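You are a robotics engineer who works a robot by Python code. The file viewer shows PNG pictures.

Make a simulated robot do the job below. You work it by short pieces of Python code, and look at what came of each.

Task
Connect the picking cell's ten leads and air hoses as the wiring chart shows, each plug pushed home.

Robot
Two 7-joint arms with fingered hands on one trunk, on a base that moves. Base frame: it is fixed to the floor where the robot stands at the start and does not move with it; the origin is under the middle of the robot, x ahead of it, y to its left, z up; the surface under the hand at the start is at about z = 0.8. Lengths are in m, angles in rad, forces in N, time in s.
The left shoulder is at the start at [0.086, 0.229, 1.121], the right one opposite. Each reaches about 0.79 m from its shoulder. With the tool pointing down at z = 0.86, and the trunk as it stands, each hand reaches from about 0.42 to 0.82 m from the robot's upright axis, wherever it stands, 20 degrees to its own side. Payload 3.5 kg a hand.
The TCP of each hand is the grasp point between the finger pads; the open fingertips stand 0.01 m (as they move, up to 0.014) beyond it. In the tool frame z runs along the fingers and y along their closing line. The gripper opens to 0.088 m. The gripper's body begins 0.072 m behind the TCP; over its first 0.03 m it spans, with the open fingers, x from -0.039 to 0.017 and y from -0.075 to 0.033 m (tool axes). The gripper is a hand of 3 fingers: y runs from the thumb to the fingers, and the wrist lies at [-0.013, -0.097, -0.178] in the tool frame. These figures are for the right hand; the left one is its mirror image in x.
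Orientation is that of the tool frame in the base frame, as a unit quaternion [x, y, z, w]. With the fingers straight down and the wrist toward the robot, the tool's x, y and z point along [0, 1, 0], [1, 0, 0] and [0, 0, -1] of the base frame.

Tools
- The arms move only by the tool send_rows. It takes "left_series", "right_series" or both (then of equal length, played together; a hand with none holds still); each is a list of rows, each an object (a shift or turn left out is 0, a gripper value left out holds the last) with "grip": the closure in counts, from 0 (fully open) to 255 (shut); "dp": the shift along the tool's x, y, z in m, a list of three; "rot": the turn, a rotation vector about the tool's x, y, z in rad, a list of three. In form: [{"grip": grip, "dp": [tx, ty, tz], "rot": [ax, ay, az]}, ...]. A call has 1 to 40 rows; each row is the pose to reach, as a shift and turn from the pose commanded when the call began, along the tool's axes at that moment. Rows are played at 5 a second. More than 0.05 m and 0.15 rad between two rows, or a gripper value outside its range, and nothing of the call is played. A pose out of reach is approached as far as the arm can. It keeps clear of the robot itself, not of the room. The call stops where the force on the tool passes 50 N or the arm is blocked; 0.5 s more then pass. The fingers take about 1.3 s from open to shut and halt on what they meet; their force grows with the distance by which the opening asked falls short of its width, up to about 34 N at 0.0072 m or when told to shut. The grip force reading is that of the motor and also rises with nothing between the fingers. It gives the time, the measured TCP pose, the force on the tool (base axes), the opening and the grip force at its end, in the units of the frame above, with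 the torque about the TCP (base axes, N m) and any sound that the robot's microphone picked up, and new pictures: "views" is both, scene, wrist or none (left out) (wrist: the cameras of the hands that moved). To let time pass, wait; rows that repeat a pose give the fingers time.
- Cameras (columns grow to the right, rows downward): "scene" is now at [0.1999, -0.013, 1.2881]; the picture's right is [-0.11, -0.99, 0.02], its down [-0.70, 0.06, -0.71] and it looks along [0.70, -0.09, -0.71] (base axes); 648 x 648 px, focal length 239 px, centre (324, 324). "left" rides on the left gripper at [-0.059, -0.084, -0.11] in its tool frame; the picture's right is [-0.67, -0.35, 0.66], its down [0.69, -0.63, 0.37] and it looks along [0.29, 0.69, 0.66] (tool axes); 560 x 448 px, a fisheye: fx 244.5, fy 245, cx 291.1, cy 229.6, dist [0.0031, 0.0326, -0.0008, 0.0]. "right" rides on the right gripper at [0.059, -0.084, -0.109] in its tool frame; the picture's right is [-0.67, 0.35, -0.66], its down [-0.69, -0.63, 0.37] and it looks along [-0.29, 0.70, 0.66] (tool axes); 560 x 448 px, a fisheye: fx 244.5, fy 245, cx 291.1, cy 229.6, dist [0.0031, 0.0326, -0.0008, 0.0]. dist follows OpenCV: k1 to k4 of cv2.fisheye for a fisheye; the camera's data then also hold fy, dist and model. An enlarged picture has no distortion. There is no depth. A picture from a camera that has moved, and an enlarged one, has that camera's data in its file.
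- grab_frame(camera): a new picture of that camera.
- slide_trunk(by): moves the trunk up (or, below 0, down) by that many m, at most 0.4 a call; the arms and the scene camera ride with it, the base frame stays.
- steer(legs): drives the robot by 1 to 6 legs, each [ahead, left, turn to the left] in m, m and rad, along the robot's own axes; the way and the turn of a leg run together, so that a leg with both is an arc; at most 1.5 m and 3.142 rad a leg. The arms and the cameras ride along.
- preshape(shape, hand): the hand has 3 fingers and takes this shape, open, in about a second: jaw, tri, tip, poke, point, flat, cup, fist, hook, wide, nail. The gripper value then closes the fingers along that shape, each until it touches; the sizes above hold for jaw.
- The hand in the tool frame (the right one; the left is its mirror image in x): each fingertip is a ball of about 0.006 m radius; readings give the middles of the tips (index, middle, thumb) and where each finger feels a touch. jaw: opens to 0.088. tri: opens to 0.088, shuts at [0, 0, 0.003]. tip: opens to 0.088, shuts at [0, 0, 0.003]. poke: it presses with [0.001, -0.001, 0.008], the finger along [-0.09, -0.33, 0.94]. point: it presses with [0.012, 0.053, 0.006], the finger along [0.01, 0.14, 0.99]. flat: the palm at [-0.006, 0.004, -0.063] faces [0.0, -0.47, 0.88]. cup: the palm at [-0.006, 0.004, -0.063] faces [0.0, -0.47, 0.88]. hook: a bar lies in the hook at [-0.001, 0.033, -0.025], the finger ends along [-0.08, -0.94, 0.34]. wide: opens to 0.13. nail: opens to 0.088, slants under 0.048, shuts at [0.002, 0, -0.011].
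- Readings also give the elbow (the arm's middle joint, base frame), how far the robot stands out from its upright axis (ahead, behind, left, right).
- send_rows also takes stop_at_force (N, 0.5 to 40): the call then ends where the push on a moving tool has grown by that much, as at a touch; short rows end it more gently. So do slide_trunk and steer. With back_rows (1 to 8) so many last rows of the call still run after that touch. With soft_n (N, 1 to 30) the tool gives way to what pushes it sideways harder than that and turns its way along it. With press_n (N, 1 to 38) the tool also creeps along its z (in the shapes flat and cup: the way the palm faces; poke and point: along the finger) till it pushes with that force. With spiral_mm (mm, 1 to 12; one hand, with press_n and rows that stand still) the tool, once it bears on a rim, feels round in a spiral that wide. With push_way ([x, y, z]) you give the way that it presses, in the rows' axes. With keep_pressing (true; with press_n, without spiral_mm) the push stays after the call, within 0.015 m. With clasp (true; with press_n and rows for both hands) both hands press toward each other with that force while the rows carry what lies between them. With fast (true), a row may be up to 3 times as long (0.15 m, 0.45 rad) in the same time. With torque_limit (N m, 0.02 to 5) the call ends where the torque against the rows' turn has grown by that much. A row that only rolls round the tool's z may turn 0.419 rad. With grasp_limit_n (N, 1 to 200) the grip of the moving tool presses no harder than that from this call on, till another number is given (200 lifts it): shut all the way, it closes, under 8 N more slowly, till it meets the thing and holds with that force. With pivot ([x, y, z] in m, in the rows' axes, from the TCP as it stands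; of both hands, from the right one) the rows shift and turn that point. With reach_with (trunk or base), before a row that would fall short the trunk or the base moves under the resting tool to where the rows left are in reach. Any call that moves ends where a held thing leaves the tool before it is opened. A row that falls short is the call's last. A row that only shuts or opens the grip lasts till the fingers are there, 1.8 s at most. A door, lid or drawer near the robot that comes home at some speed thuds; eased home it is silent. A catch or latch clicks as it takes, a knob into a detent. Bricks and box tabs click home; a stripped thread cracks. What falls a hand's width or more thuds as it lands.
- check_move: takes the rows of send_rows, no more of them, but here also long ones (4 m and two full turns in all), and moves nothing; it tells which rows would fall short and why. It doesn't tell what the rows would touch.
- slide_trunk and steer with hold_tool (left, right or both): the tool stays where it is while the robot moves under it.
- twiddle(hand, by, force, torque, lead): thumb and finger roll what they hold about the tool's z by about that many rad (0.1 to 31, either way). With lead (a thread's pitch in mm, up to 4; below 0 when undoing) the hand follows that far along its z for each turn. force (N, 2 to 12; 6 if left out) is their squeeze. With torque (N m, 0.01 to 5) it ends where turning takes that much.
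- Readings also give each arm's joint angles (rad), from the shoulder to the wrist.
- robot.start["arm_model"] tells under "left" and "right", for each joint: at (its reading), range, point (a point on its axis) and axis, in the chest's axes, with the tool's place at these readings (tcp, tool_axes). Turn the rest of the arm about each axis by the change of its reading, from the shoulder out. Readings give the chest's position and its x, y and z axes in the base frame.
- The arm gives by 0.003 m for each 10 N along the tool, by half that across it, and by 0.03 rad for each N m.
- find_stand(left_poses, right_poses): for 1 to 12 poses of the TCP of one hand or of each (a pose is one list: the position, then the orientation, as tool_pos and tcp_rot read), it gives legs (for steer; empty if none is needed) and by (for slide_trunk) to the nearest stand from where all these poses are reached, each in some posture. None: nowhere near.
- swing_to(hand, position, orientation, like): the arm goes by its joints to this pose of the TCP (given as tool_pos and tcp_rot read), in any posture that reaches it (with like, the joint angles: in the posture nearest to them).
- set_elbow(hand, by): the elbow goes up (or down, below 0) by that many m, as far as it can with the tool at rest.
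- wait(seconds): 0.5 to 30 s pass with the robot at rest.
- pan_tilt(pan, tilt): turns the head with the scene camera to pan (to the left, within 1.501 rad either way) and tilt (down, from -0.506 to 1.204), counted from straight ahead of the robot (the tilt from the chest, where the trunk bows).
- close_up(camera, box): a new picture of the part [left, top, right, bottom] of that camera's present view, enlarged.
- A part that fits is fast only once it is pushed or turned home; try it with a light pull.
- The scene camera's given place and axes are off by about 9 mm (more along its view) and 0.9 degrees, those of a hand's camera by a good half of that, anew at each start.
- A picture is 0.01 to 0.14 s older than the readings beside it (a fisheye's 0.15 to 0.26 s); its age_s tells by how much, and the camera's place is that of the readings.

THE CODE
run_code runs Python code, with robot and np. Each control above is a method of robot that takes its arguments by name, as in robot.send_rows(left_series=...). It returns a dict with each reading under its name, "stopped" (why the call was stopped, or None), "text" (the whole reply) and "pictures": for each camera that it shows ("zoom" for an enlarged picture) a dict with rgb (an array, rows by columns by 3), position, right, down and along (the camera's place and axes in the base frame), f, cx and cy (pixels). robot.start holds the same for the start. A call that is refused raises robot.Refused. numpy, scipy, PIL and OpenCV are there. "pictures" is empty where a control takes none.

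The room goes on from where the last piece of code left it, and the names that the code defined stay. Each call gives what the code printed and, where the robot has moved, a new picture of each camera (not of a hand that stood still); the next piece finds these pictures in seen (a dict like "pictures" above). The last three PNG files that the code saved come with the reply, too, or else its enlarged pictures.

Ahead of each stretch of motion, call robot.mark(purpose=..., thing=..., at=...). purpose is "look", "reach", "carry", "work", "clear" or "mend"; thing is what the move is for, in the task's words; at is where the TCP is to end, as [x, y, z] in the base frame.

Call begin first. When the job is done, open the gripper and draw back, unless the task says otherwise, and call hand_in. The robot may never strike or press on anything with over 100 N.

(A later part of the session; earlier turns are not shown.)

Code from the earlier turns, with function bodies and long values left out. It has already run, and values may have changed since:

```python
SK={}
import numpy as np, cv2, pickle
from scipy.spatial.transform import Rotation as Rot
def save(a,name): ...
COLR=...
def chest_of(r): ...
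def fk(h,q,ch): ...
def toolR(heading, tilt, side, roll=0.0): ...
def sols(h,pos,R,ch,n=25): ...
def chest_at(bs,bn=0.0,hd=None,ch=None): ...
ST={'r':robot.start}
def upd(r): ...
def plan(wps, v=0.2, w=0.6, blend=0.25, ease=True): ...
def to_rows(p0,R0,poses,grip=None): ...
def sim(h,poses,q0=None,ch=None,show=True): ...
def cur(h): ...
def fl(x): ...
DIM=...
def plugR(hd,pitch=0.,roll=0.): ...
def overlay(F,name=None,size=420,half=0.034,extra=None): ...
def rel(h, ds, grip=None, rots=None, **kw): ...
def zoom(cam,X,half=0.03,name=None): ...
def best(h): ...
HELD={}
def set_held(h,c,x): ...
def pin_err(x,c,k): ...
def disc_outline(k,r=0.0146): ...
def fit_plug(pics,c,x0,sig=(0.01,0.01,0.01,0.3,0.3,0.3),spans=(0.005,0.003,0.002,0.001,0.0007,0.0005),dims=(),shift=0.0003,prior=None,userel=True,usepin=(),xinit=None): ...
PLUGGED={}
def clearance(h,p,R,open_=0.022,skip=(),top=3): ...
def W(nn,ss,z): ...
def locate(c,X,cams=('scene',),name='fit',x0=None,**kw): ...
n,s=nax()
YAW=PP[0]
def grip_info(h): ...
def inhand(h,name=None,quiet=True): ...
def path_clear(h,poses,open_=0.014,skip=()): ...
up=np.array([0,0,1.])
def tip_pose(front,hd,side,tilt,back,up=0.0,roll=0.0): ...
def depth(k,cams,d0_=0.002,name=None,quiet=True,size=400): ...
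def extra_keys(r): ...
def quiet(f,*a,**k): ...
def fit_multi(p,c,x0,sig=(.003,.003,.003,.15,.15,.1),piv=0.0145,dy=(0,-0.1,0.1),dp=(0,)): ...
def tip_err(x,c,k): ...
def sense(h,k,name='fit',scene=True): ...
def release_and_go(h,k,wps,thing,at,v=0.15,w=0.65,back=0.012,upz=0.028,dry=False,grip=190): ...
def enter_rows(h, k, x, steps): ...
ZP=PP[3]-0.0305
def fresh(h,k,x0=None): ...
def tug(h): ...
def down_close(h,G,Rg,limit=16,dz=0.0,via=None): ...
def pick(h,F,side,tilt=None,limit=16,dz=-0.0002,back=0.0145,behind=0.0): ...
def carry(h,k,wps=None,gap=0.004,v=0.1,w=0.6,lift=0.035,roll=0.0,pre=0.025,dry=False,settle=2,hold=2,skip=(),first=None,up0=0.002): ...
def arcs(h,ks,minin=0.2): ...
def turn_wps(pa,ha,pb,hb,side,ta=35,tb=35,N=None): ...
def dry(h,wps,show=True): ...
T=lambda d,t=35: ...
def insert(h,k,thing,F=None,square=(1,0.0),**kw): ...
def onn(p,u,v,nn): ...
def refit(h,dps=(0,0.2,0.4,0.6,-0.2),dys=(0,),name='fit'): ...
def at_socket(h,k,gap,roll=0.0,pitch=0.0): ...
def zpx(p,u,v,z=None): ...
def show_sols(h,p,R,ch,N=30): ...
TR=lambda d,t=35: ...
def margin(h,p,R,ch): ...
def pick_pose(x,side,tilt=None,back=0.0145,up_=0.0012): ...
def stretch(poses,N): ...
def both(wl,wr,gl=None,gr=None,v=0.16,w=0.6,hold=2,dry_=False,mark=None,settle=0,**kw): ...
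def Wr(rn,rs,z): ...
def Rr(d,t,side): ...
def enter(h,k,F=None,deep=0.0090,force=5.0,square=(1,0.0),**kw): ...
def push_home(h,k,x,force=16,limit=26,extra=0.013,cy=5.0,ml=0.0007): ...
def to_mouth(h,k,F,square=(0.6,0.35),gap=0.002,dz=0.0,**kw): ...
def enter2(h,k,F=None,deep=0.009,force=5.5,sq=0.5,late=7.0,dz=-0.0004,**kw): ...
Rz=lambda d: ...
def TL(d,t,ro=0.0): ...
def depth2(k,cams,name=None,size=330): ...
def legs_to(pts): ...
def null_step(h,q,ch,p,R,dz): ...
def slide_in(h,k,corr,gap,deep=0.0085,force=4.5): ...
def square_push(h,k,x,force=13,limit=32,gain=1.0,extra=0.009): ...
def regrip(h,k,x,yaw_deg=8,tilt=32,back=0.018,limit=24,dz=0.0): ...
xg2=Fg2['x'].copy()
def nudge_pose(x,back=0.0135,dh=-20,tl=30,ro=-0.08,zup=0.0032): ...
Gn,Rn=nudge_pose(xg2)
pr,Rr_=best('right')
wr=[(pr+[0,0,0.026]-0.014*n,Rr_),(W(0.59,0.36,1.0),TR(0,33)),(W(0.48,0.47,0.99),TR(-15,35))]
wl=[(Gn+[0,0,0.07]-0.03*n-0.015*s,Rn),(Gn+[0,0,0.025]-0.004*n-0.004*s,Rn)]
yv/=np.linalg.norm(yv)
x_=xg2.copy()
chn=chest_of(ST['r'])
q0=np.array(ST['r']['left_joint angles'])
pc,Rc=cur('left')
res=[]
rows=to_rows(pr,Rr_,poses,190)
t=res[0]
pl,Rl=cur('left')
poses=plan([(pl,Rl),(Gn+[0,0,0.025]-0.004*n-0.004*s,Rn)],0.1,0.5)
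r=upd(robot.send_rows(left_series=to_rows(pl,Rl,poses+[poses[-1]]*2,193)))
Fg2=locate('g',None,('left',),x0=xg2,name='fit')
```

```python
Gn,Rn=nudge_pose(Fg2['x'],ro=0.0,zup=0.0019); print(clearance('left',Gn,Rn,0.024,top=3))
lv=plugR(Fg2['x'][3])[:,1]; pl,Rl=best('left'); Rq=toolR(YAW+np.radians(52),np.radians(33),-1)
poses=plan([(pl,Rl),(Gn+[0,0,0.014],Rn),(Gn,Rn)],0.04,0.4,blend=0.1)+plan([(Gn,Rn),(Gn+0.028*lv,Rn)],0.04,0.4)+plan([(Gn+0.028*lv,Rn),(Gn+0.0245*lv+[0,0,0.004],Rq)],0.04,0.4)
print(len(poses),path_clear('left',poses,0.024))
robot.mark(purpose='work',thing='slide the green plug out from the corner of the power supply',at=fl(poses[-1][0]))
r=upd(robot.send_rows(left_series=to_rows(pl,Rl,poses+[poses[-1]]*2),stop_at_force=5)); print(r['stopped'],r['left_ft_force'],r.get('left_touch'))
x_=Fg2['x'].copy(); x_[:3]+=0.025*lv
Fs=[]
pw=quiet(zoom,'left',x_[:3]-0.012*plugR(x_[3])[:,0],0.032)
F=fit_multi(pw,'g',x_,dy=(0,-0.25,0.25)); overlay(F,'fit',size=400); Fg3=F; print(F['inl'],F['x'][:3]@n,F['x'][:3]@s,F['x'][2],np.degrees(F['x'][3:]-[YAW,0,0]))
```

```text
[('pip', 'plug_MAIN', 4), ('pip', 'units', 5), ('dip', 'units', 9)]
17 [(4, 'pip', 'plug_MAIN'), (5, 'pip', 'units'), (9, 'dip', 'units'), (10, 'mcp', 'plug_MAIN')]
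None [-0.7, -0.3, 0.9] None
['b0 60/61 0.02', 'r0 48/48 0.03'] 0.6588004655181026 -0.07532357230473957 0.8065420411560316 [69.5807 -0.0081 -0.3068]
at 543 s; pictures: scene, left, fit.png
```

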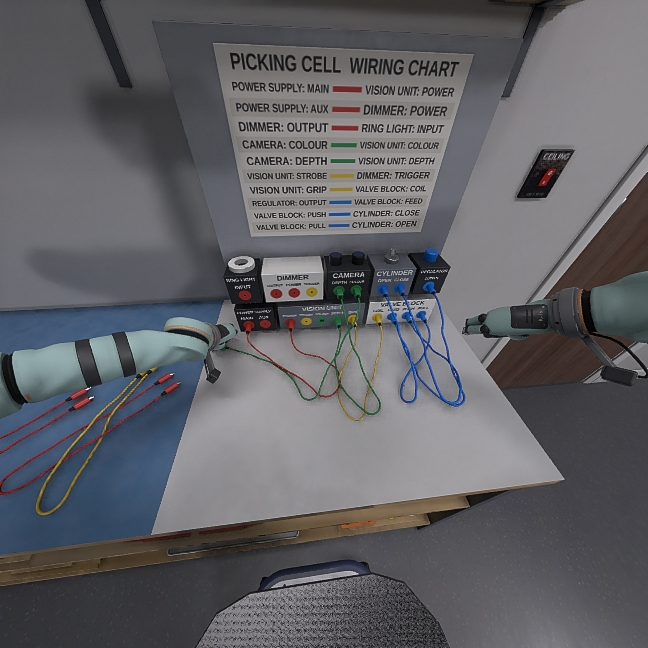

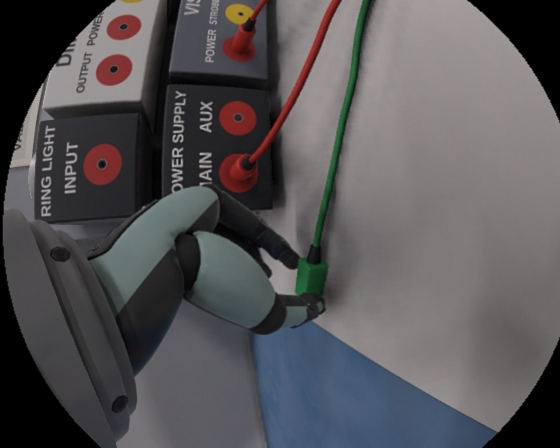

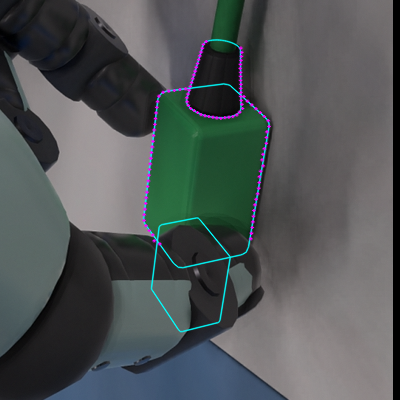

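```python
x_=Fg3['x'].copy(); c_=x_[:3]-0.0155*plugR(x_[3])[:,0]; Rp=toolR(x_[3]-np.radians(3),np.radians(34),-1); Gp=c_+[0,0,0.0014]-Rp@np.array([0,-0.0005,0.003])
print(clearance('left',Gp,Rp,0.024,top=2)); pl,Rl=best('left')
poses=plan([(pl,Rl),(Gp,Rp)],0.03,0.4); rows=to_rows(pl,Rl,poses); rows+=[dict(rows[-1]),dict(rows[-1],grip=255),dict(rows[-1],grip=255)]
robot.mark(purpose='reach',thing='other end of the green lead',at=fl(Gp))
r=upd(robot.send_rows(left_series=rows,grasp_limit_n=13)); print(r['stopped'])
quiet(set_held,'left','g',x_); Fh=inhand('left','fit'); d=Fh['x']-x_; print('moved',(d[:3]*1000).round(1),np.degrees(d[3:]).round(1),Fh['inl']); grip_info('left')
p0,R0=best('left'); pe,Re=at_socket('left','V_COL',0.005); print('home',clearance('left',*at_socket('left','V_COL',-0.014),0.012,top=5))
wp=[(p0+[0,0,0.006],R0),(p0+[0,0,0.03]-0.012*n,R0),(W(0.60,-0.02,0.885),T(48,38)),(W(0.585,0.10,0.895),T(22,38)),(W(0.615,0.19,0.868),T(4,36)),(pe-0.02*n+[0,0,0.004],Re),(pe,Re)]
poses=[wp[0]]+plan([(p0,R0)]+wp,0.11,0.55); print(len(poses),path_clear('left',poses[3:])); dry('left',poses+[at_socket('left','V_COL',-0.028)]); sim('left',poses)
```

```text
[('pip', 'units', 11), ('mcp', 'plug_MAIN', 12)]
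None
moved [ 1.2 -0.7  0.1] [-0.2 -0.3 -0.2] ['b0 42/42 0.01', 'r0 42/46 0.05']
gf 13.3 w 0.0034 F [1.3, -0.1, 3.2]
   idx tip [-15.1  -8.9   1.2] touch [-14.8  -8.6  -1.1]
   mid tip [-33.9   5.8  42.2] touch None
   th tip [-15.4  13.2   3.5] touch [-15.7   8.7   2.8]
home [('pip', 'plug_V_DEP', 9), ('th', 'units', 10), ('idx', 'units', 11), ('dip', 'plug_V_DEP', 14), ('th2', 'units', 15)]
21 [(14, 'dip', 'plug_V_DEP'), (17, 'pip', 'plug_V_DEP'), (19, 'idx', 'plug_V_DEP'), (24, 'pip', 'plug_MAIN')]
every row is in reach
0 [ 1.44  0.88 -1.41  1.57  0.93 -1.35  1.11] elb [0.39 0.17 1.05] 0.0 0.0
4 [ 1.46  0.98 -1.36  1.8   0.97 -1.41  1.05] elb [0.38 0.2  1.07] 0.0 0.0
8 [ 1.49  0.98 -1.33  1.95  0.95 -1.28  0.81] elb [0.39 0.19 1.08] 0.0 0.0
12 [ 1.52  0.85 -1.33  1.87  0.98 -1.07  0.5 ] elb [0.4  0.16 1.08] 0.0 0.0
16 [ 1.57  0.65 -1.38  1.54  1.17 -0.75 -0.01] elb [0.41 0.09 1.07] 0.0 0.0
20 [ 1.56  0.46 -1.34  1.12  1.62 -0.65 -0.67] elb [0.41 0.04 1.05] 0.0 0.0
at 546 s; pictures: scene, left, fit.png
```

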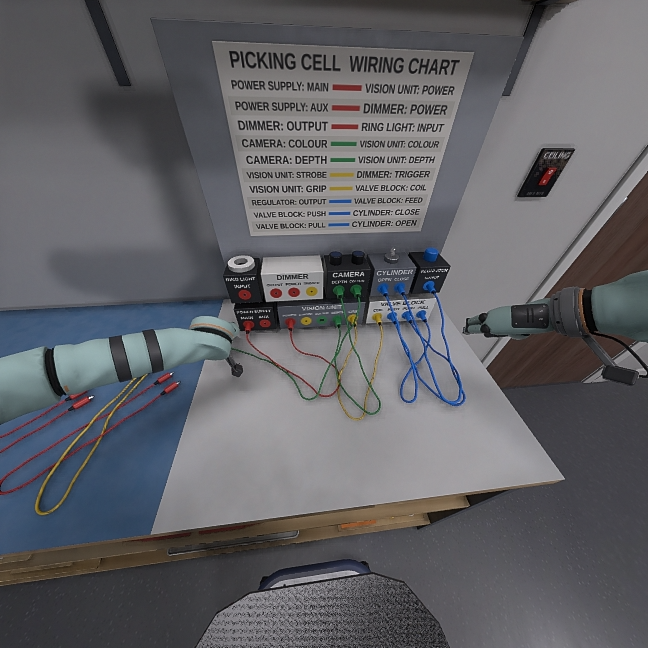

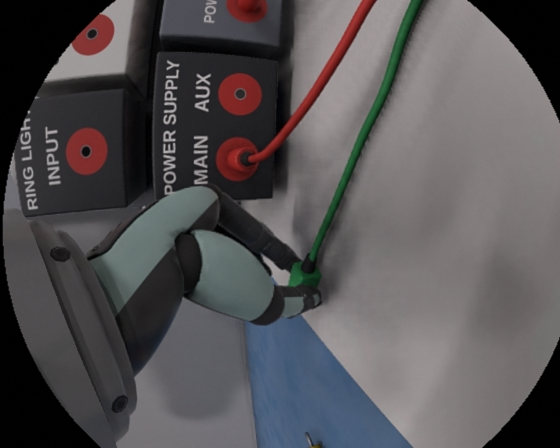

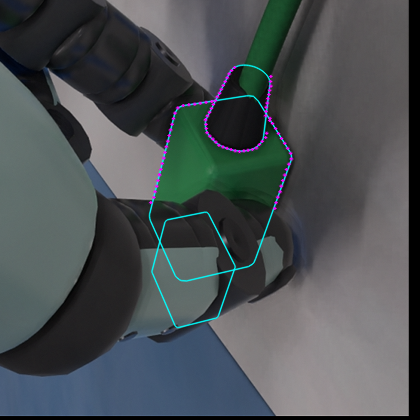

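```python
robot.mark(purpose='carry',thing='other end of the green lead to VISION UNIT: COLOUR',at=fl(pe))
r=upd(robot.send_rows(left_series=to_rows(p0,R0,poses+[poses[-1]]*2),grasp_limit_n=18)); print(r['stopped'],extra_keys(r))
refit('left',dps=(0,0.2),name=None); Fh=sense('left','V_COL',scene=False); grip_info('left')
```

```text
None {'stops so far': 1}
yaw 1.3 pitch 0.6 roll 1.7 lean in hand 33.5 ['b0 41/41 0.02', 'r0 44/47 0.05']
W tip gap 7.1 right -2.9 up -1.4 mm; yaw 1.3 pitch 0.6 roll 1.6 ['b0 41/41 0.02', 'r0 46/47 0.05']
F [0.16, -0.2, -0.17] gf 7.6 tips [[-0.7, 10.2, 4.4], [-0.9, -12.2, 2.4]] {'stops so far': 1}
gf 7.6 w 0.0078 F [1.1, 0.1, -0.5]
   idx tip [-14.  -11.1   0.2] touch [-13.9  -6.9   0.3]
   mid tip [-36.8   3.2  49.8] touch None
   th tip [-13.8  11.3   1.3] touch [-13.4   7.3   0.7]
at 551 s; pictures: scene, left, fit.png
```

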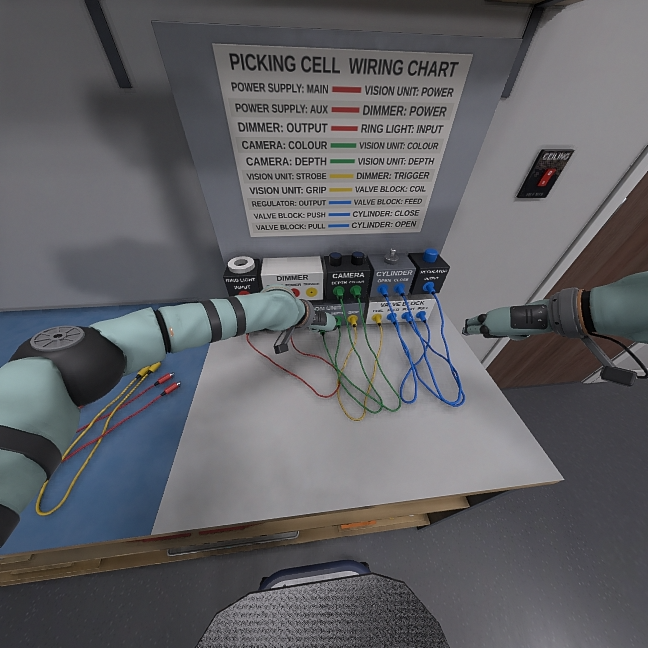

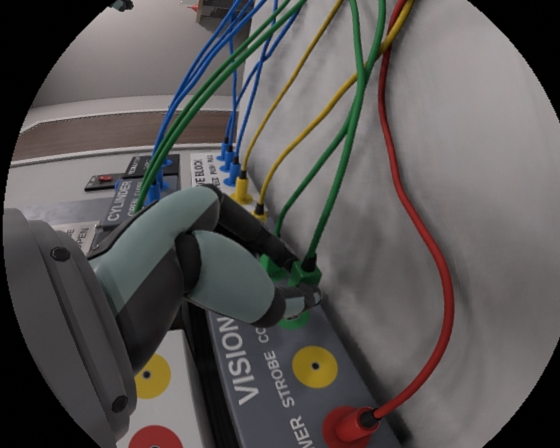

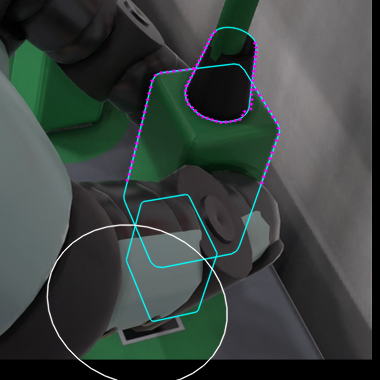

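```python
def seat(h,k,thing,F,square=(1,1),force=17,limit=28,cy=5.0,tol=0.0022,deep=0.0085):
    c=COLR[k]; robot.mark(purpose='work',thing=thing,at=fl(SK[k]-0.016*n))
    r=to_mouth(h,k,F,square=square,gap=0.002,stop_at_force=4); F=fresh(h,k); e=tip_err(F['x'],c,k); yaw=np.degrees((F['x'][3]-YAW+np.pi)%(2*np.pi)-np.pi)
    if r['stopped'] or np.hypot(e[1],e[2])>tol or abs(yaw)>6 or abs(F['x'][4])>0.12 or e[0]<0.0006:
        overlay(F,'fit',size=380,half=0.028,extra=[disc_outline(k)]); print('HOLD',r['stopped']); return F,False
    F,ok=slide_in(h,k,-0.85*(e[1]*s+e[2]*up),e[0],deep=deep)
    if not ok: print('NOT IN'); return F,False
    r=push_home(h,k,F['x'],force=force,limit=limit,cy=cy)
    g,F=depth(k,[h],name='fit'); quiet(set_held,h,c,F['x']); grip_info(h)
    return F,('heard' in r and g<0.0014)
Fh,ok=seat('left','V_COL','push the green plug into VISION UNIT: COLOUR',Fh,force=19,limit=30,cy=6); print(ok)
```

```text
tip gap 2.5 right 0.1 up 0.8 mm; yaw -0.2 pitch 0.1 roll 0.3 ['b0 39/39 0.01', 'r0 41/44 0.07']
slide: stopped in row 6 (left hand): the force  10 F [-3.5, 0.6, 0.6] gf 14.6 [0.0001, -0.0112, 0.0024] {'stops so far': 1}
   tip gap -0.6 right 3.0 up 1.2 mm; yaw -4.6 pitch 1.3 roll 1.7 ['b0 42/42 0.02', 'r0 36/43 0.06']
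NOT IN
False
at 554 s; pictures: scene, left, fit.png
```

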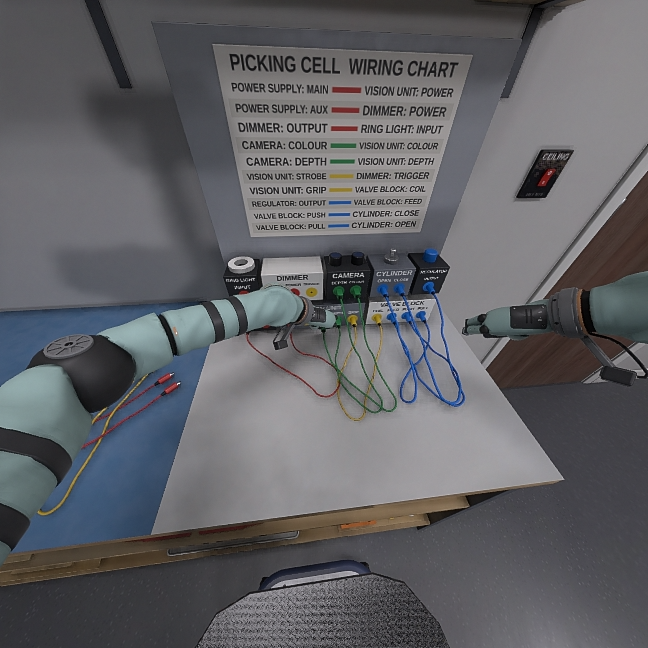

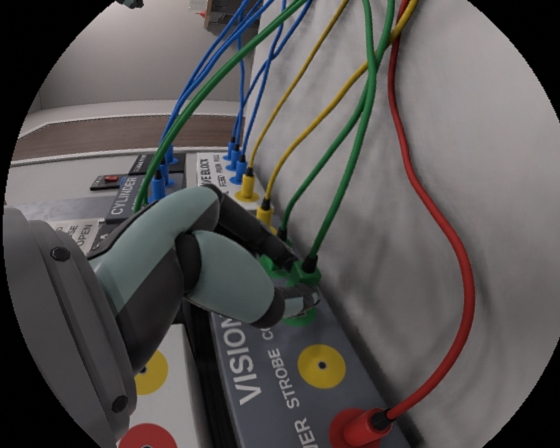

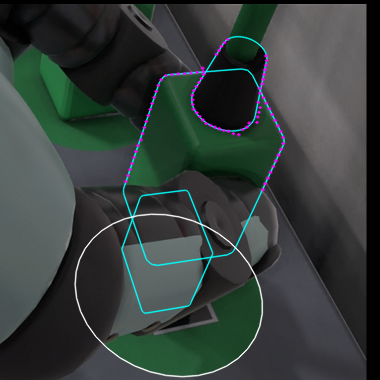

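```python
robot.mark(purpose='mend',thing='green plug that caught the rim of VISION UNIT: COLOUR',at=fl(best('left')[0]-0.003*n))
d=-0.0032*n-0.0015*s-0.0008*up
r=rel('left',[-0.0028*n,d,d,d]); print(r['left_fingertips'])
Fh=sense('left','V_COL',scene=False); arcs('left',['V_COL','V_STR'])
```

```text
[[-0.0013, 0.0096, 0.0039], [0.0072, -0.0014, -0.0502], [-0.0001, -0.0118, 0.0018]]
W tip gap 0.9 right 0.3 up 1.3 mm; yaw -3.9 pitch 1.1 roll 3.8 ['b0 43/43 0.02', 'r0 35/42 0.07']
F [-0.17, -0.2, -0.07] gf 8.0 tips [[-1.3, 9.6, 3.9], [-0.1, -11.8, 1.8]] {'stops so far': 1}
V_COL offset right/up [-0.07  0.  ] r 14.52 33
V_STR offset right/up [-0.06 -0.04] r 14.57 90
at 555 s; pictures: scene, fit.png
```

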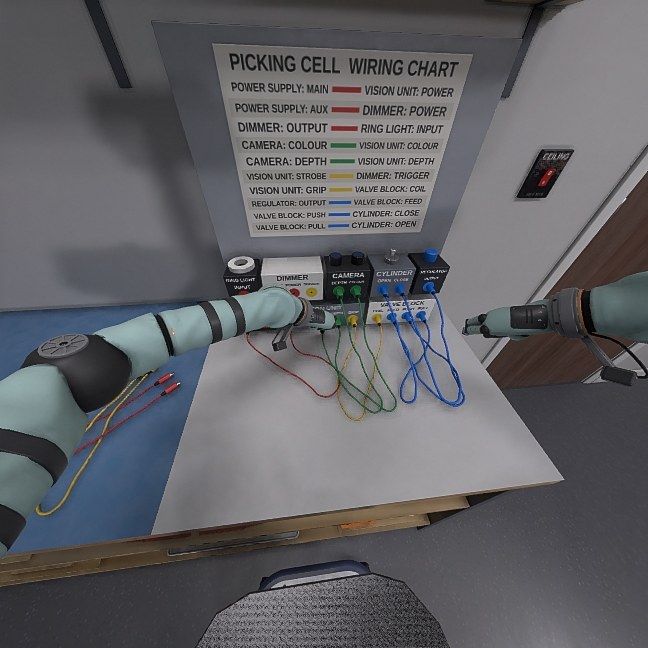

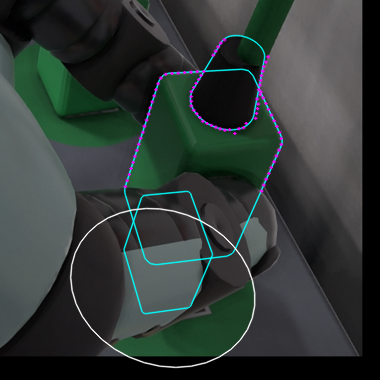

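```python
r=to_mouth('left','V_COL',Fh,square=(0.8,1),gap=0.0016); Fh=sense('left','V_COL',scene=False); print(r['left_fingertips'])
e=tip_err(Fh['x'],'g','V_COL'); ok=False
if np.hypot(e[1],e[2])<0.0016 and abs(np.degrees(Fh['x'][5]))<2.5:
    robot.mark(purpose='work',thing='push the green plug into VISION UNIT: COLOUR',at=fl(SK['V_COL']-0.016*n))
    Fh,ok=slide_in('left','V_COL',-0.85*(e[1]*s+e[2]*up),e[0]); print(ok); grip_info('left')
```

```text
W tip gap 1.9 right 0.1 up -0.2 mm; yaw -1.1 pitch 0.3 roll -1.2 ['b0 42/42 0.01', 'r0 38/43 0.06']
F [0.14, -0.39, 0.01] gf 7.7 tips [[-1.3, 9.6, 3.9], [-0.1, -11.8, 1.8]] {'stops so far': 1}
[[-0.0013, 0.0096, 0.0039], [0.0072, -0.0014, -0.0502], [-0.0001, -0.0118, 0.0018]]
slide: stopped in row 9 (left hand): the force  10 F [-2.1, 0.3, -0.2] gf 18.2 [-0.0013, -0.0095, 0.0015] {'stops so far': 1}
   tip gap -5.1 right -0.7 up 0.3 mm; yaw 3.5 pitch 3.7 roll -0.4 ['b0 41/41 0.02', 'r0 42/44 0.07']
True
gf 18.2 w 0.0073 F [-2.1, 0.3, -0.2]
   idx tip [-12.4 -10.6   0.5] touch [-13.   -6.9   1.7]
   mid tip [-31.7   6.8  50.8] touch None
   th tip [-13.9   9.6   1. ] touch [-14.1   6.9   1. ]
at 558 s; pictures: scene, left, fit.png
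```

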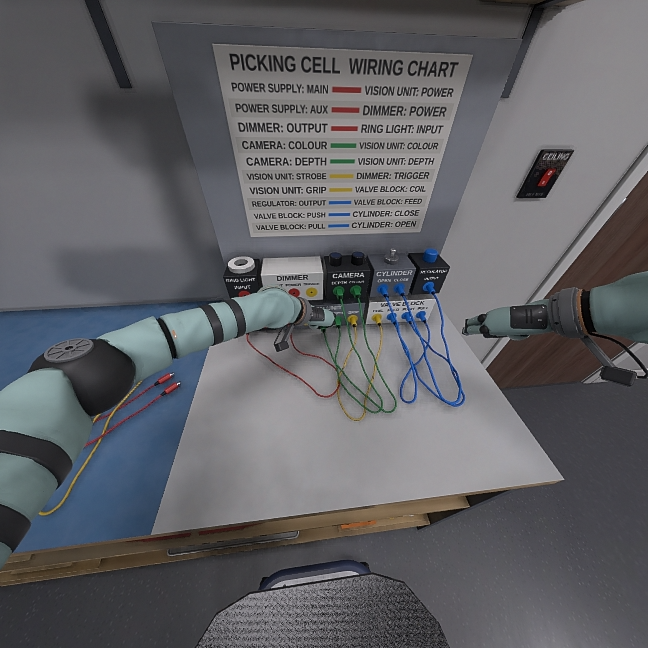

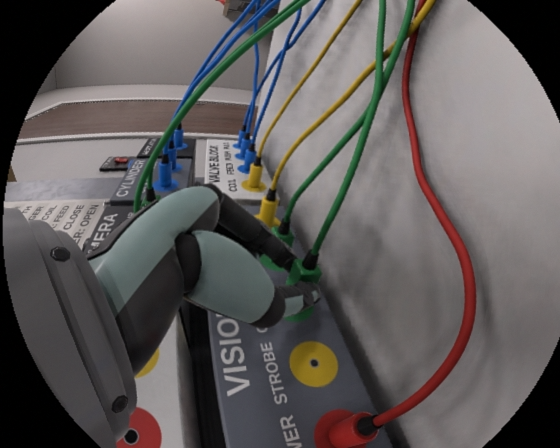

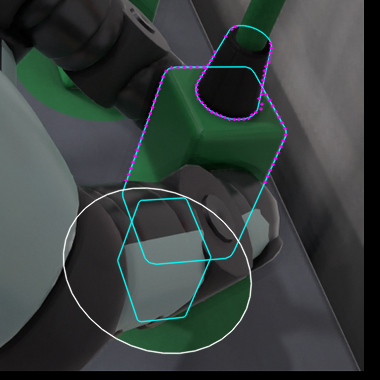

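```python
p0,R0=best('left'); okk=dry('left',[(p0+0.021*n,Rz(-9.5)@R0)]); print(round(float(margin('left',p0+0.021*n,Rz(-9.5)@R0,chest_of(ST['r']))),3))
if okk:
    r=push_home('left','V_COL',Fh['x'],force=19,limit=31,cy=7,extra=0.012)
    g,Fd=depth('V_COL',['left'],name='fit'); quiet(set_held,'left','g',Fd['x']); grip_info('left'); print(r['left_fingertips'])
```

```text
every row is in reach
0.595
stopped in row 11 (left hand): the force F [-7.0, 2.5, 0.7] gf 30.7 {'stops so far': 1}
V_COL shoulder gap 4.8 mm +-0.29 ['b0 39/39 0.04', 'r0 47/48 0.05']
gf 30.7 w 0.0069 F [-7.0, 2.5, 0.7]
   idx tip [ -8.  -10.2   2.2] touch [-9.3 -6.5  2.8]
   mid tip [-28.2   9.8  51.1] touch None
   th tip [-11.8   9.3  -0.4] touch [-12.2   5.7   0.3]
[[0.0003, 0.0104, 0.0047], [0.0072, -0.0014, -0.0502], [-0.007, -0.008, 0.0015]]
at 561 s; pictures: scene, left, fit.png
```

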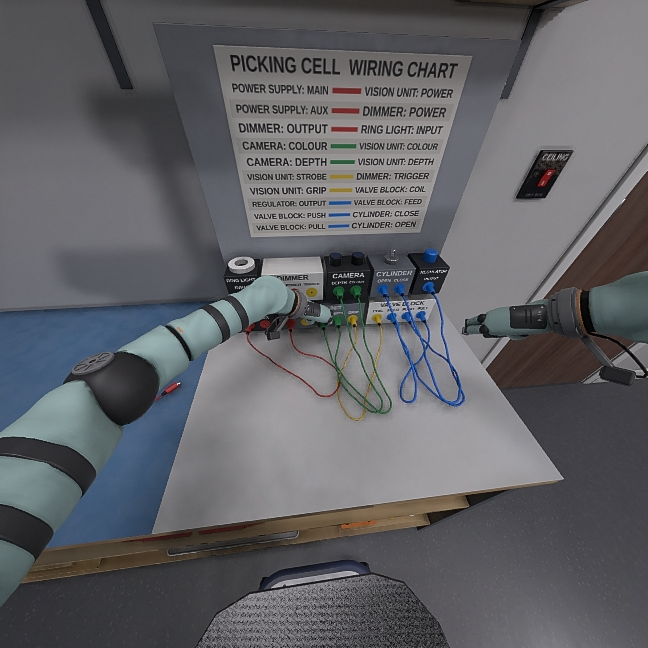

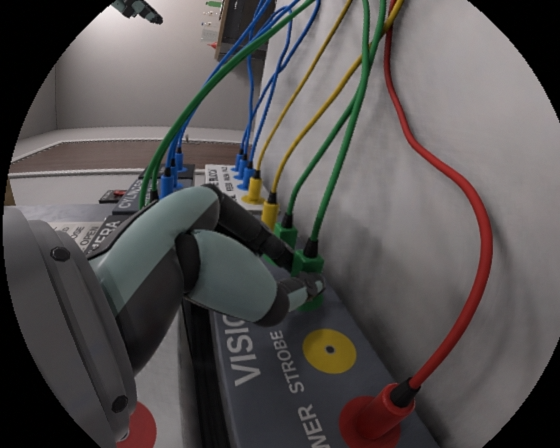

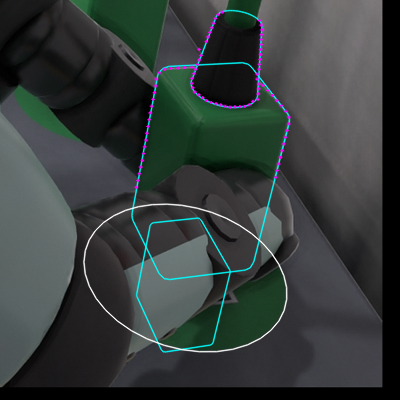

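```python
def reseat(h,k,yaw_deg=8,tilt=33,back=0.0185,limit=24,grip=199):
    side=1 if h=='right' else -1; f=max(0,-np.array(ST['r'][h+'_ft_force'])@n)
    r=rel(h,[-(0.002+f*0.0004)*n]*2,grip=[255,grip]); r=rel(h,[np.zeros(3)]*1)
    g,F,im=depth2(k,[h]); x=F['x']; c_=x[:3]-back*plugR(*x[3:6])[:,0]
    Rh=toolR(YAW+np.radians(side*yaw_deg),np.radians(tilt),side); Gh=c_-Rh@np.array([0,-0.0005,0.003]); p0,R0=best(h); print('clear',clearance(h,Gh,Rh,0.021,top=3),((Gh-p0)*1000).round(1))
    rows=to_rows(p0,R0,plan([(p0,R0),(Gh,Rh)],0.025,0.3)); rows+=[dict(rows[-1]),dict(rows[-1],grip=255),dict(rows[-1],grip=255)]
    r=upd(robot.send_rows(**{h+'_series':rows},grasp_limit_n=limit)); print(r['stopped'],r[h+'_fingertips'])
    F=fit_multi(quiet(zoom,h,x[:3]-0.011*n,0.028),COLR[k],x); quiet(set_held,h,COLR[k],F['x']); print('  ',pin_err(F['x'],COLR[k],k),F['inl']); grip_info(h); overlay(F,'fit',size=380,half=0.028,extra=[disc_outline(k)]); return F
robot.mark(purpose='mend',thing='green plug stuck half way in VISION UNIT: COLOUR',at=fl(SK['V_COL']-0.024*n))
Fh=reseat('left','V_COL')
```

```text
V_COL gap 4.4 mm  yaw 2.4 pitch 1.2 ['b0 56/56 0.02', 'r0 47/47 0.06']
clear [('dip', 'plug_V_DEP', 8), ('pip', 'plug_V_DEP', 9), ('idx', 'plug_V_DEP', 14)] [-8.5 -0.6 -1.1]
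None [[-0.0004, 0.0096, 0.0035], [0.0074, -0.0031, -0.0446], [-0.0009, -0.0103, 0.0027]]
   tip gap -9.7 right -0.3 up 0.1 mm; yaw 1.8 pitch 1.0 roll -0.5 ['b0 33/35 0.02', 'r0 42/43 0.08']
gf 24.4 w 0.0103 F [2.0, 0.3, 0.7]
   idx tip [-19.2  -9.3  -0.5] touch [-20.1  -7.3   0.1]
   mid tip [-35.7   6.3  44.5] touch None
   th tip [-16.6  10.4  -0. ] touch [-16.7   6.    1.7]
at 565 s; pictures: scene, left, fit.png
```

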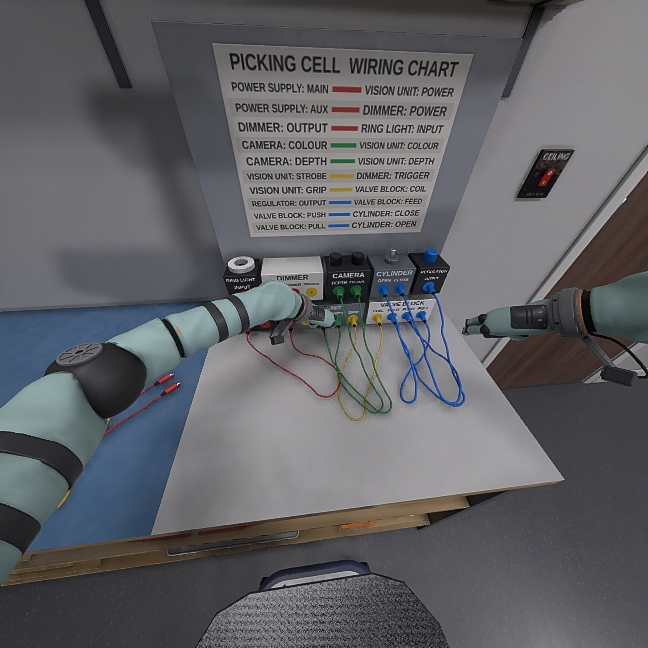

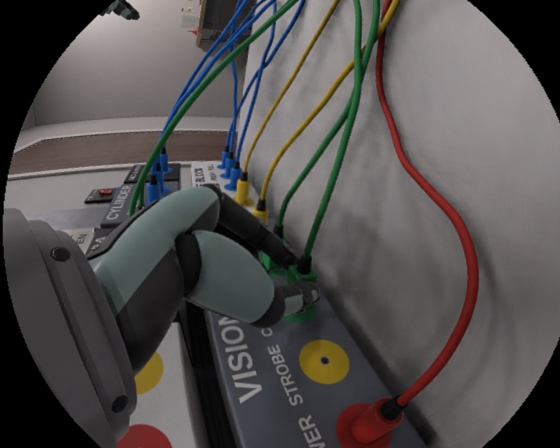

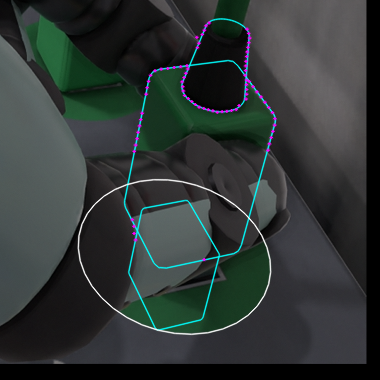

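```python
robot.mark(purpose='work',thing='push the green plug into VISION UNIT: COLOUR',at=fl(SK['V_COL']-0.018*n))
r=push_home('left','V_COL',Fh['x'],force=21,limit=32,cy=2.5,ml=0.001,extra=0.014)
g,Fd=depth('V_COL',['left'],name='fit'); quiet(set_held,'left','g',Fd['x']); grip_info('left'); print(r['left_fingertips'])
if 'heard' in r and g<0.0014:
    PLUGGED['V_COL']='G2b'; tug('left'); depth('V_COL',['left'],name='fit')
```

```text
no stop F [-16.5, 5.5, 1.7] gf 31.9 {'heard': 'snap', 'stops so far': 1}
V_COL shoulder gap 0.7 mm +-0.28 ['b0 36/37 0.04', 'r0 47/48 0.06']
gf 31.9 w 0.01 F [-16.5, 5.5, 1.7]
   idx tip [-15.2  -9.8   0.4] touch [-14.9  -7.5   1.1]
   mid tip [-33.9   6.9  49.8] touch None
   th tip [-16.2   8.8   0.1] touch [-15.1   5.8   0.1]
[[-0.0012, 0.0103, 0.0035], [0.0074, -0.0018, -0.0499], [-0.0061, -0.0075, 0.0008]]
tug 5.0 N {'stops so far': 1}
V_COL shoulder gap 1.2 mm +-0.28 ['b0 38/41 0.06', 'r0 46/47 0.08']
at 568 s; pictures: scene, left, fit.png
```

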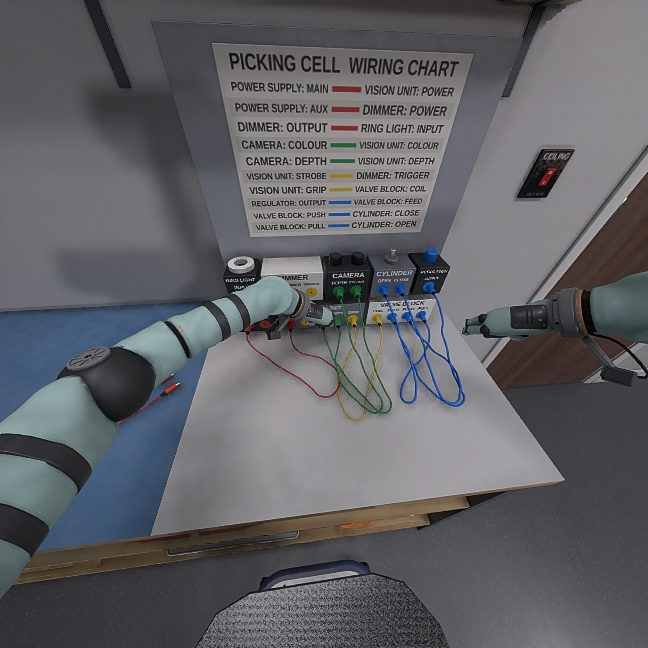

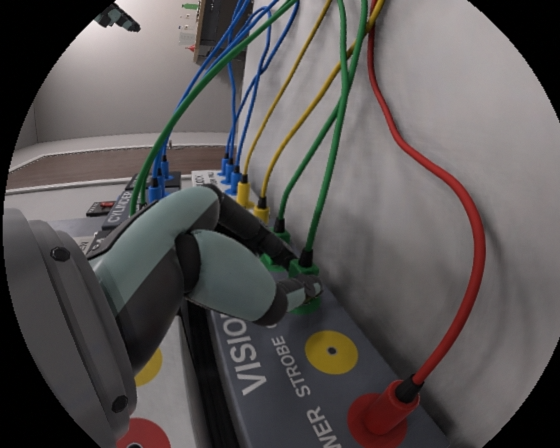

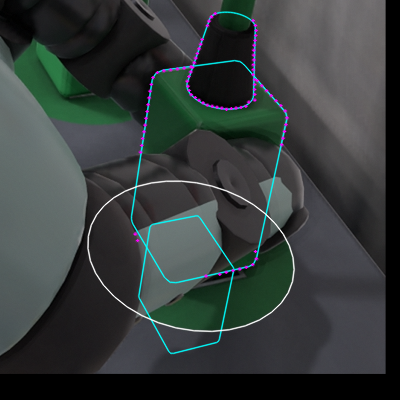

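```python
pw=quiet(zoom,'right',W(0.57,-0.22,ZP),0.12); save(pw['rgb'],'a')
for nm,(nn,ss,hd) in dict(yl=(0.60,-0.215,-25),yr=(0.61,-0.198,-18),r1=(0.575,-0.165,-48),r2=(0.545,-0.14,-50),r3=(0.55,-0.345,-50),r4=(0.52,-0.32,-50)).items():
    G,Rg=pick_pose(np.r_[W(nn,ss,ZP),YAW+np.radians(hd),0,0],-1,35); print(nm,[(bs,round(float(margin('left',G,Rg,chest_at(bs))),3)) for bs in (0.15,0.08,0.0)])
for k in ('V_STR','D_TRIG','AUX','D_POW','D_OUT','RING'):
    G,Rg=tip_pose(SK[k]+0.012*n,YAW-0.12,-1,28,0.0145); print(k,[(bs,round(float(margin('left',G,Rg,chest_at(bs))),3)) for bs in (0.15,0.08,0.0)])
```

```text
yl [(0.15, 0.551), (0.08, 0.522), (0.0, 0.499)]
yr [(0.15, 0.535), (0.08, 0.509), (0.0, 0.489)]
r1 [(0.15, 0.563), (0.08, 0.539), (0.0, 0.523)]
r2 [(0.15, 0.531), (0.08, 0.509), (0.0, 0.496)]
r3 [(0.15, 0.639), (0.08, 0.598), (0.0, 0.557)]
r4 [(0.15, 0.6), (0.08, 0.56), (0.0, 0.52)]
V_STR [(0.15, 0.589), (0.08, 0.61), (0.0, 0.644)]
D_TRIG [(0.15, 0.588), (0.08, 0.611), (0.0, 0.647)]
AUX [(0.15, 0.57), (0.08, 0.579), (0.0, 0.599)]
D_POW [(0.15, 0.577), (0.08, 0.596), (0.0, 0.626)]
D_OUT [(0.15, 0.569), (0.08, 0.583), (0.0, 0.608)]
RING [(0.15, 0.563), (0.08, 0.568), (0.0, 0.584)]
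at 568 s; pictures: a.png
```

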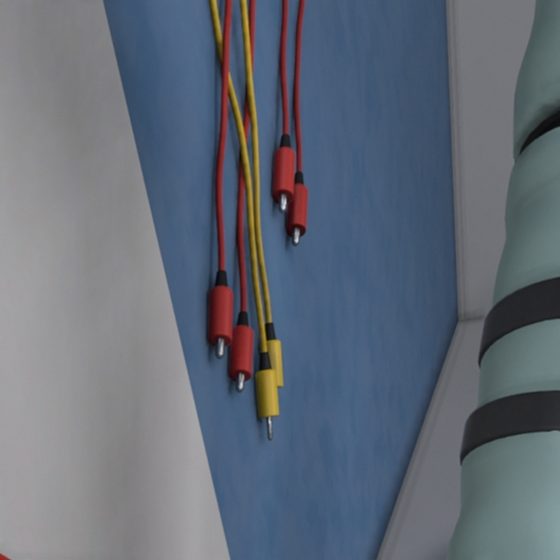

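```python
xy=np.r_[W(0.615,-0.198,ZP),YAW+np.radians(-18),0,0]; Gy,Ry=pick_pose(xy,-1,35); p0,R0=best('left')
wps=[(W(0.63,0.17,0.895),T(-3,35)),(W(0.59,0.0,0.92),T(-10,35)),(Gy+[0,0,0.075]-0.02*n+0.01*s,Ry),(Gy+[0,0,0.045]-0.02*n,Ry)]
r=release_and_go('left','V_COL',wps,'end of the second yellow lead',Gy,v=0.17,grip=196,back=0.012,upz=0.022); HELD.pop('left',None)
print(r['stopped'],r['left_joint angles'])
pw=quiet(zoom,'left',W(0.57,-0.2,ZP),0.09); save(pw['rgb'],'a')
pz=quiet(zoom,'scene',W(0.47,-0.25,ZP),0.22); save(pz['rgb'],'b')
ims=[depth2(k,['scene'])[2] for k in ('V_COL','V_DEP','C_COL','C_DEP')]; save(np.hstack(ims),'fit')
```

```text
rows 17 clear [(50, 'th', 'plug_V_POW'), (59, 'th', 'units'), (61, 'idx', 'plug_V_POW'), (61, 'th2', 'plug_V_POW')]
None [0.937, 1.326, -0.792, 1.342, 2.658, -1.286, -1.81]
V_COL gap 0.1 mm  yaw 0.3 pitch 1.4 ['b0 37/55 0.10', 'r0 43/43 0.08']
V_DEP gap -0.3 mm  yaw -0.8 pitch 0.2 ['b0 31/55 0.24', 'r0 43/43 0.05']
C_COL gap 1.1 mm  yaw -1.5 pitch -1.4 ['b0 46/51 0.09', 'r0 35/35 0.07']
C_DEP gap 0.7 mm  yaw -0.4 pitch -0.7 ['b0 37/51 0.11', 'r0 37/37 0.06']
at 576 s; pictures: scene, left, a.png, b.png, fit.png
```

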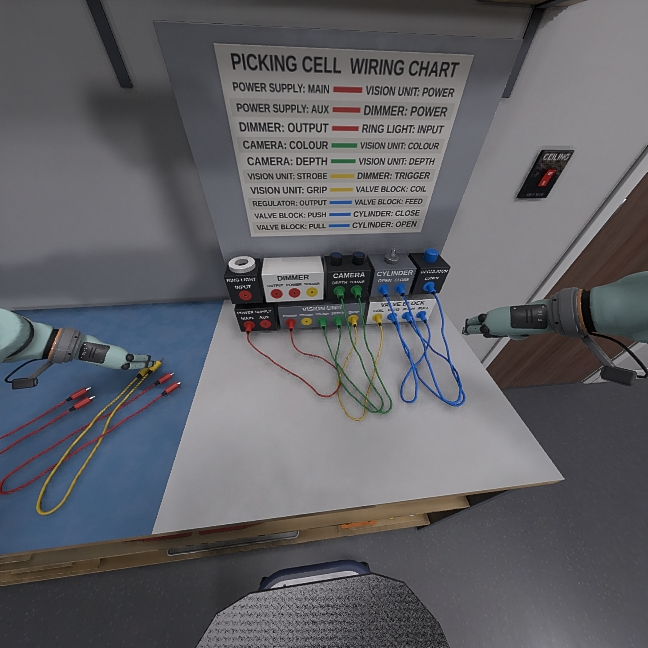

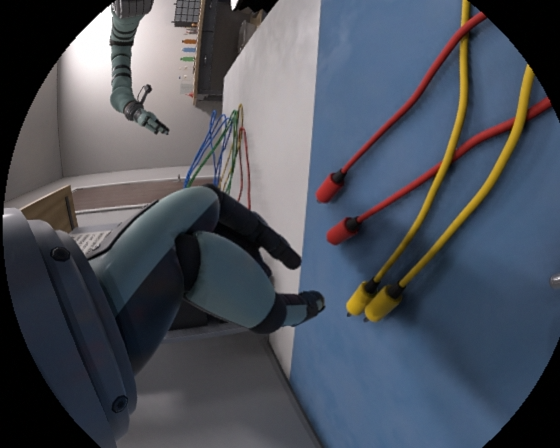

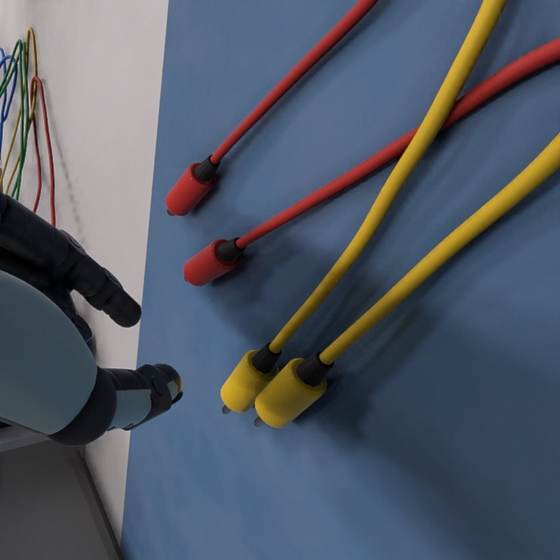

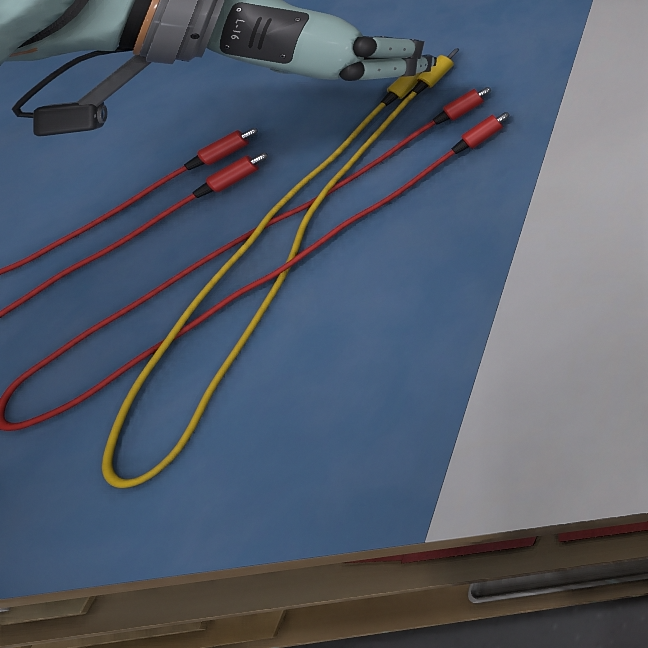

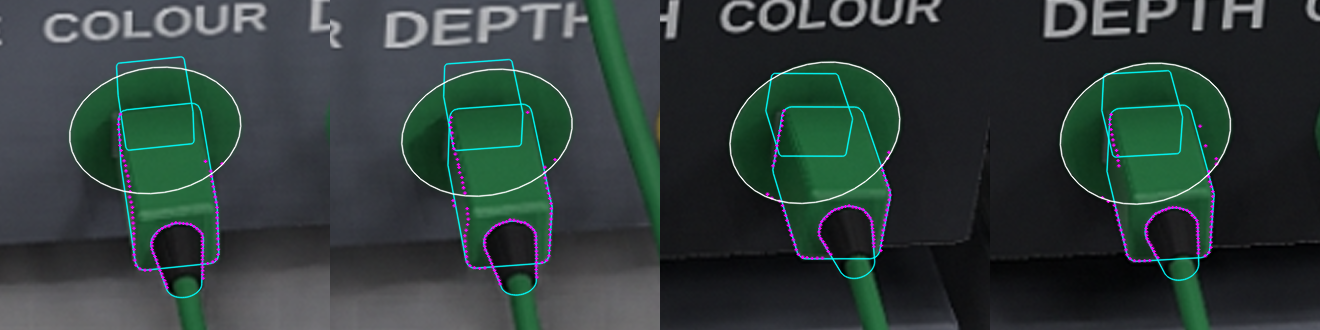

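```python
def fitat(p,c,uv_front,uv_back,name=None):
    A,B=zpx(p,*uv_front),zpx(p,*uv_back); d=A-B; hd=np.arctan2(d[1],d[0]); x0=np.r_[(A+B)/2+0.013*plugR(hd)[:,0],hd,0,0]; x0[2]=ZP
    q=quiet(zoom,p['cam'],(A+B)/2,0.035)
    Fs=[fit_plug([q],c,x0+np.r_[dx*plugR(hd)[:,0],dy,0,0],sig=(.005,.005,.002,.2,.05,.05),spans=(0.004,0.003,0.002,0.001,0.0007,0.0005),shift=0.0002) for dx in (0,-0.004,0.004) for dy in (0,-0.15,0.15)]
    F=max(Fs,key=lambda F:F['score']); x=F['x']; print(c,'n %.4f s %.4f z %.4f hd %.1f pitch %.1f'%(x[:3]@n,x[:3]@s,x[2],np.degrees(x[3]-YAW),np.degrees(x[4])),F['inl']); return F
print(pw.get('cam'),DIM['y'],DIM['r'])
Fyr=fitat(pw,'y',(233,398),(258,366)); Fyl=fitat(pw,'y',(271,412),(305,378)); Fr1=fitat(pw,'r',(195,274),(224,254)); Fr2=fitat(pw,'r',(176,205),(200,176))
save(np.hstack([overlay(F,size=330) for F in (Fyr,Fyl,Fr1,Fr2)]),'fit')
```

```text
left {'R': 0.00695, 'L': 0.0262, 'rp': 0.00175, 'Lp': 0.0135, 'e': 0.0015, 'r1': 0.00437, 'r2': 0.00292, 'Lr': 0.0099, 'ef': 0.0005, 'tp': 0.002} {'R': 0.00695, 'L': 0.0262, 'rp': 0.00275, 'Lp': 0.0095, 'e': 0.0015, 'r1': 0.00437, 'r2': 0.00292, 'Lr': 0.0099, 'ef': 0.0005, 'tp': 0.002}
y n 0.6132 s -0.2067 z 0.8068 hd -22.6 pitch 0.2 ['b0 58/58 0.01', 'r0 40/40 0.04']
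y n 0.6030 s -0.2266 z 0.8072 hd -24.6 pitch -0.0 ['b0 78/78 0.03', 'r0 40/40 0.08']
r n 0.5722 s -0.1653 z 0.8068 hd -48.4 pitch 0.2 ['b0 66/67 0.03', 'r0 35/37 0.06']
r n 0.5446 s -0.1414 z 0.8066 hd -44.9 pitch 0.2 ['b0 64/64 0.02', 'r0 40/41 0.04']
at 576 s; pictures: fit.png
```

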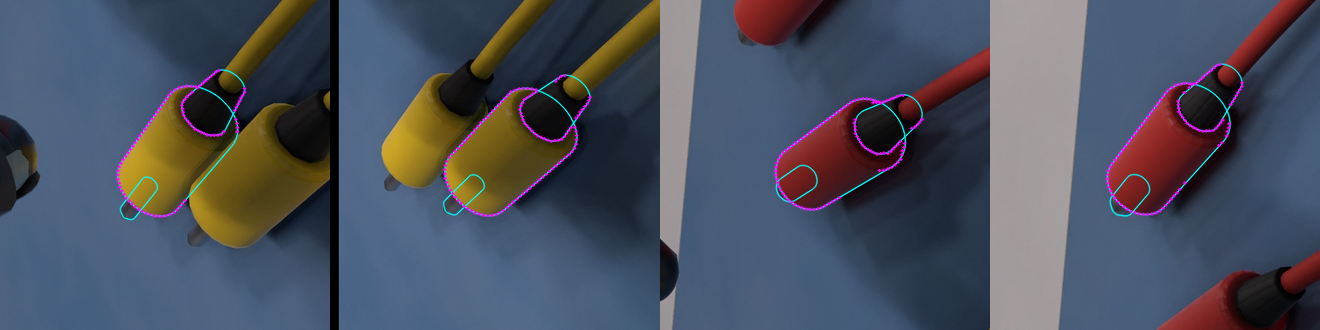

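```python
x=Fyr['x']; a=plugR(x[3])[:,0]; lv=plugR(x[3])[:,1]; pl,Rl=best('left')
Gs,Rs=pick_pose(x,-1,35,back=-0.007,up_=0.0022)
xn=np.r_[x[:3]-0.015*lv,x[3]-np.radians(14),0,0]; Gn,Rn=pick_pose(xn,-1,35)
poses=plan([(pl,Rl),(Gs+[0,0,0.02],Rs),(Gs,Rs)],0.06,0.4,blend=0.1)+plan([(Gs,Rs),(Gs-0.027*lv,Rs)],0.04,0.4)+plan([(Gs-0.027*lv,Rs),(Gs-0.023*lv+[0,0,0.008],Rs),(Gn+[0,0,0.018],Rn)],0.05,0.4)
print(len(poses)); dry('left',poses+[(Gn,Rn)]); sim('left',poses+[(Gn,Rn)])
for F_ in (Fr1,Fr2):
    G_,R_=pick_pose(F_['x'],-1,35); dry('left',plan([(pl,Rl),(G_,R_)]))
```

```text
20
every row is in reach
0 [ 0.91  1.28 -0.72  1.31  2.61 -1.34 -1.77] elb [0.29 0.31 1.04] 0.0 0.0
4 [ 0.95  1.02 -0.5   1.    2.47 -1.64 -1.75] elb [0.33 0.26 0.99] 0.0 0.001
8 [ 0.91  0.9  -0.31  0.95  2.33 -1.75 -1.72] elb [0.33 0.24 0.97] 0.0 0.001
12 [ 0.83  0.85 -0.2   1.09  2.23 -1.76 -1.62] elb [0.32 0.24 0.95] 0.0 0.001
16 [ 0.87  0.84 -0.14  1.02  2.29 -1.94 -1.62] elb [0.32 0.23 0.95] 0.0 0.001
20 [ 0.94  0.81 -0.13  0.85  2.37 -2.16 -1.71] elb [0.34 0.22 0.96] 0.0 0.001
every row is in reach
every row is in reach
at 576 s; pictures: scene
```

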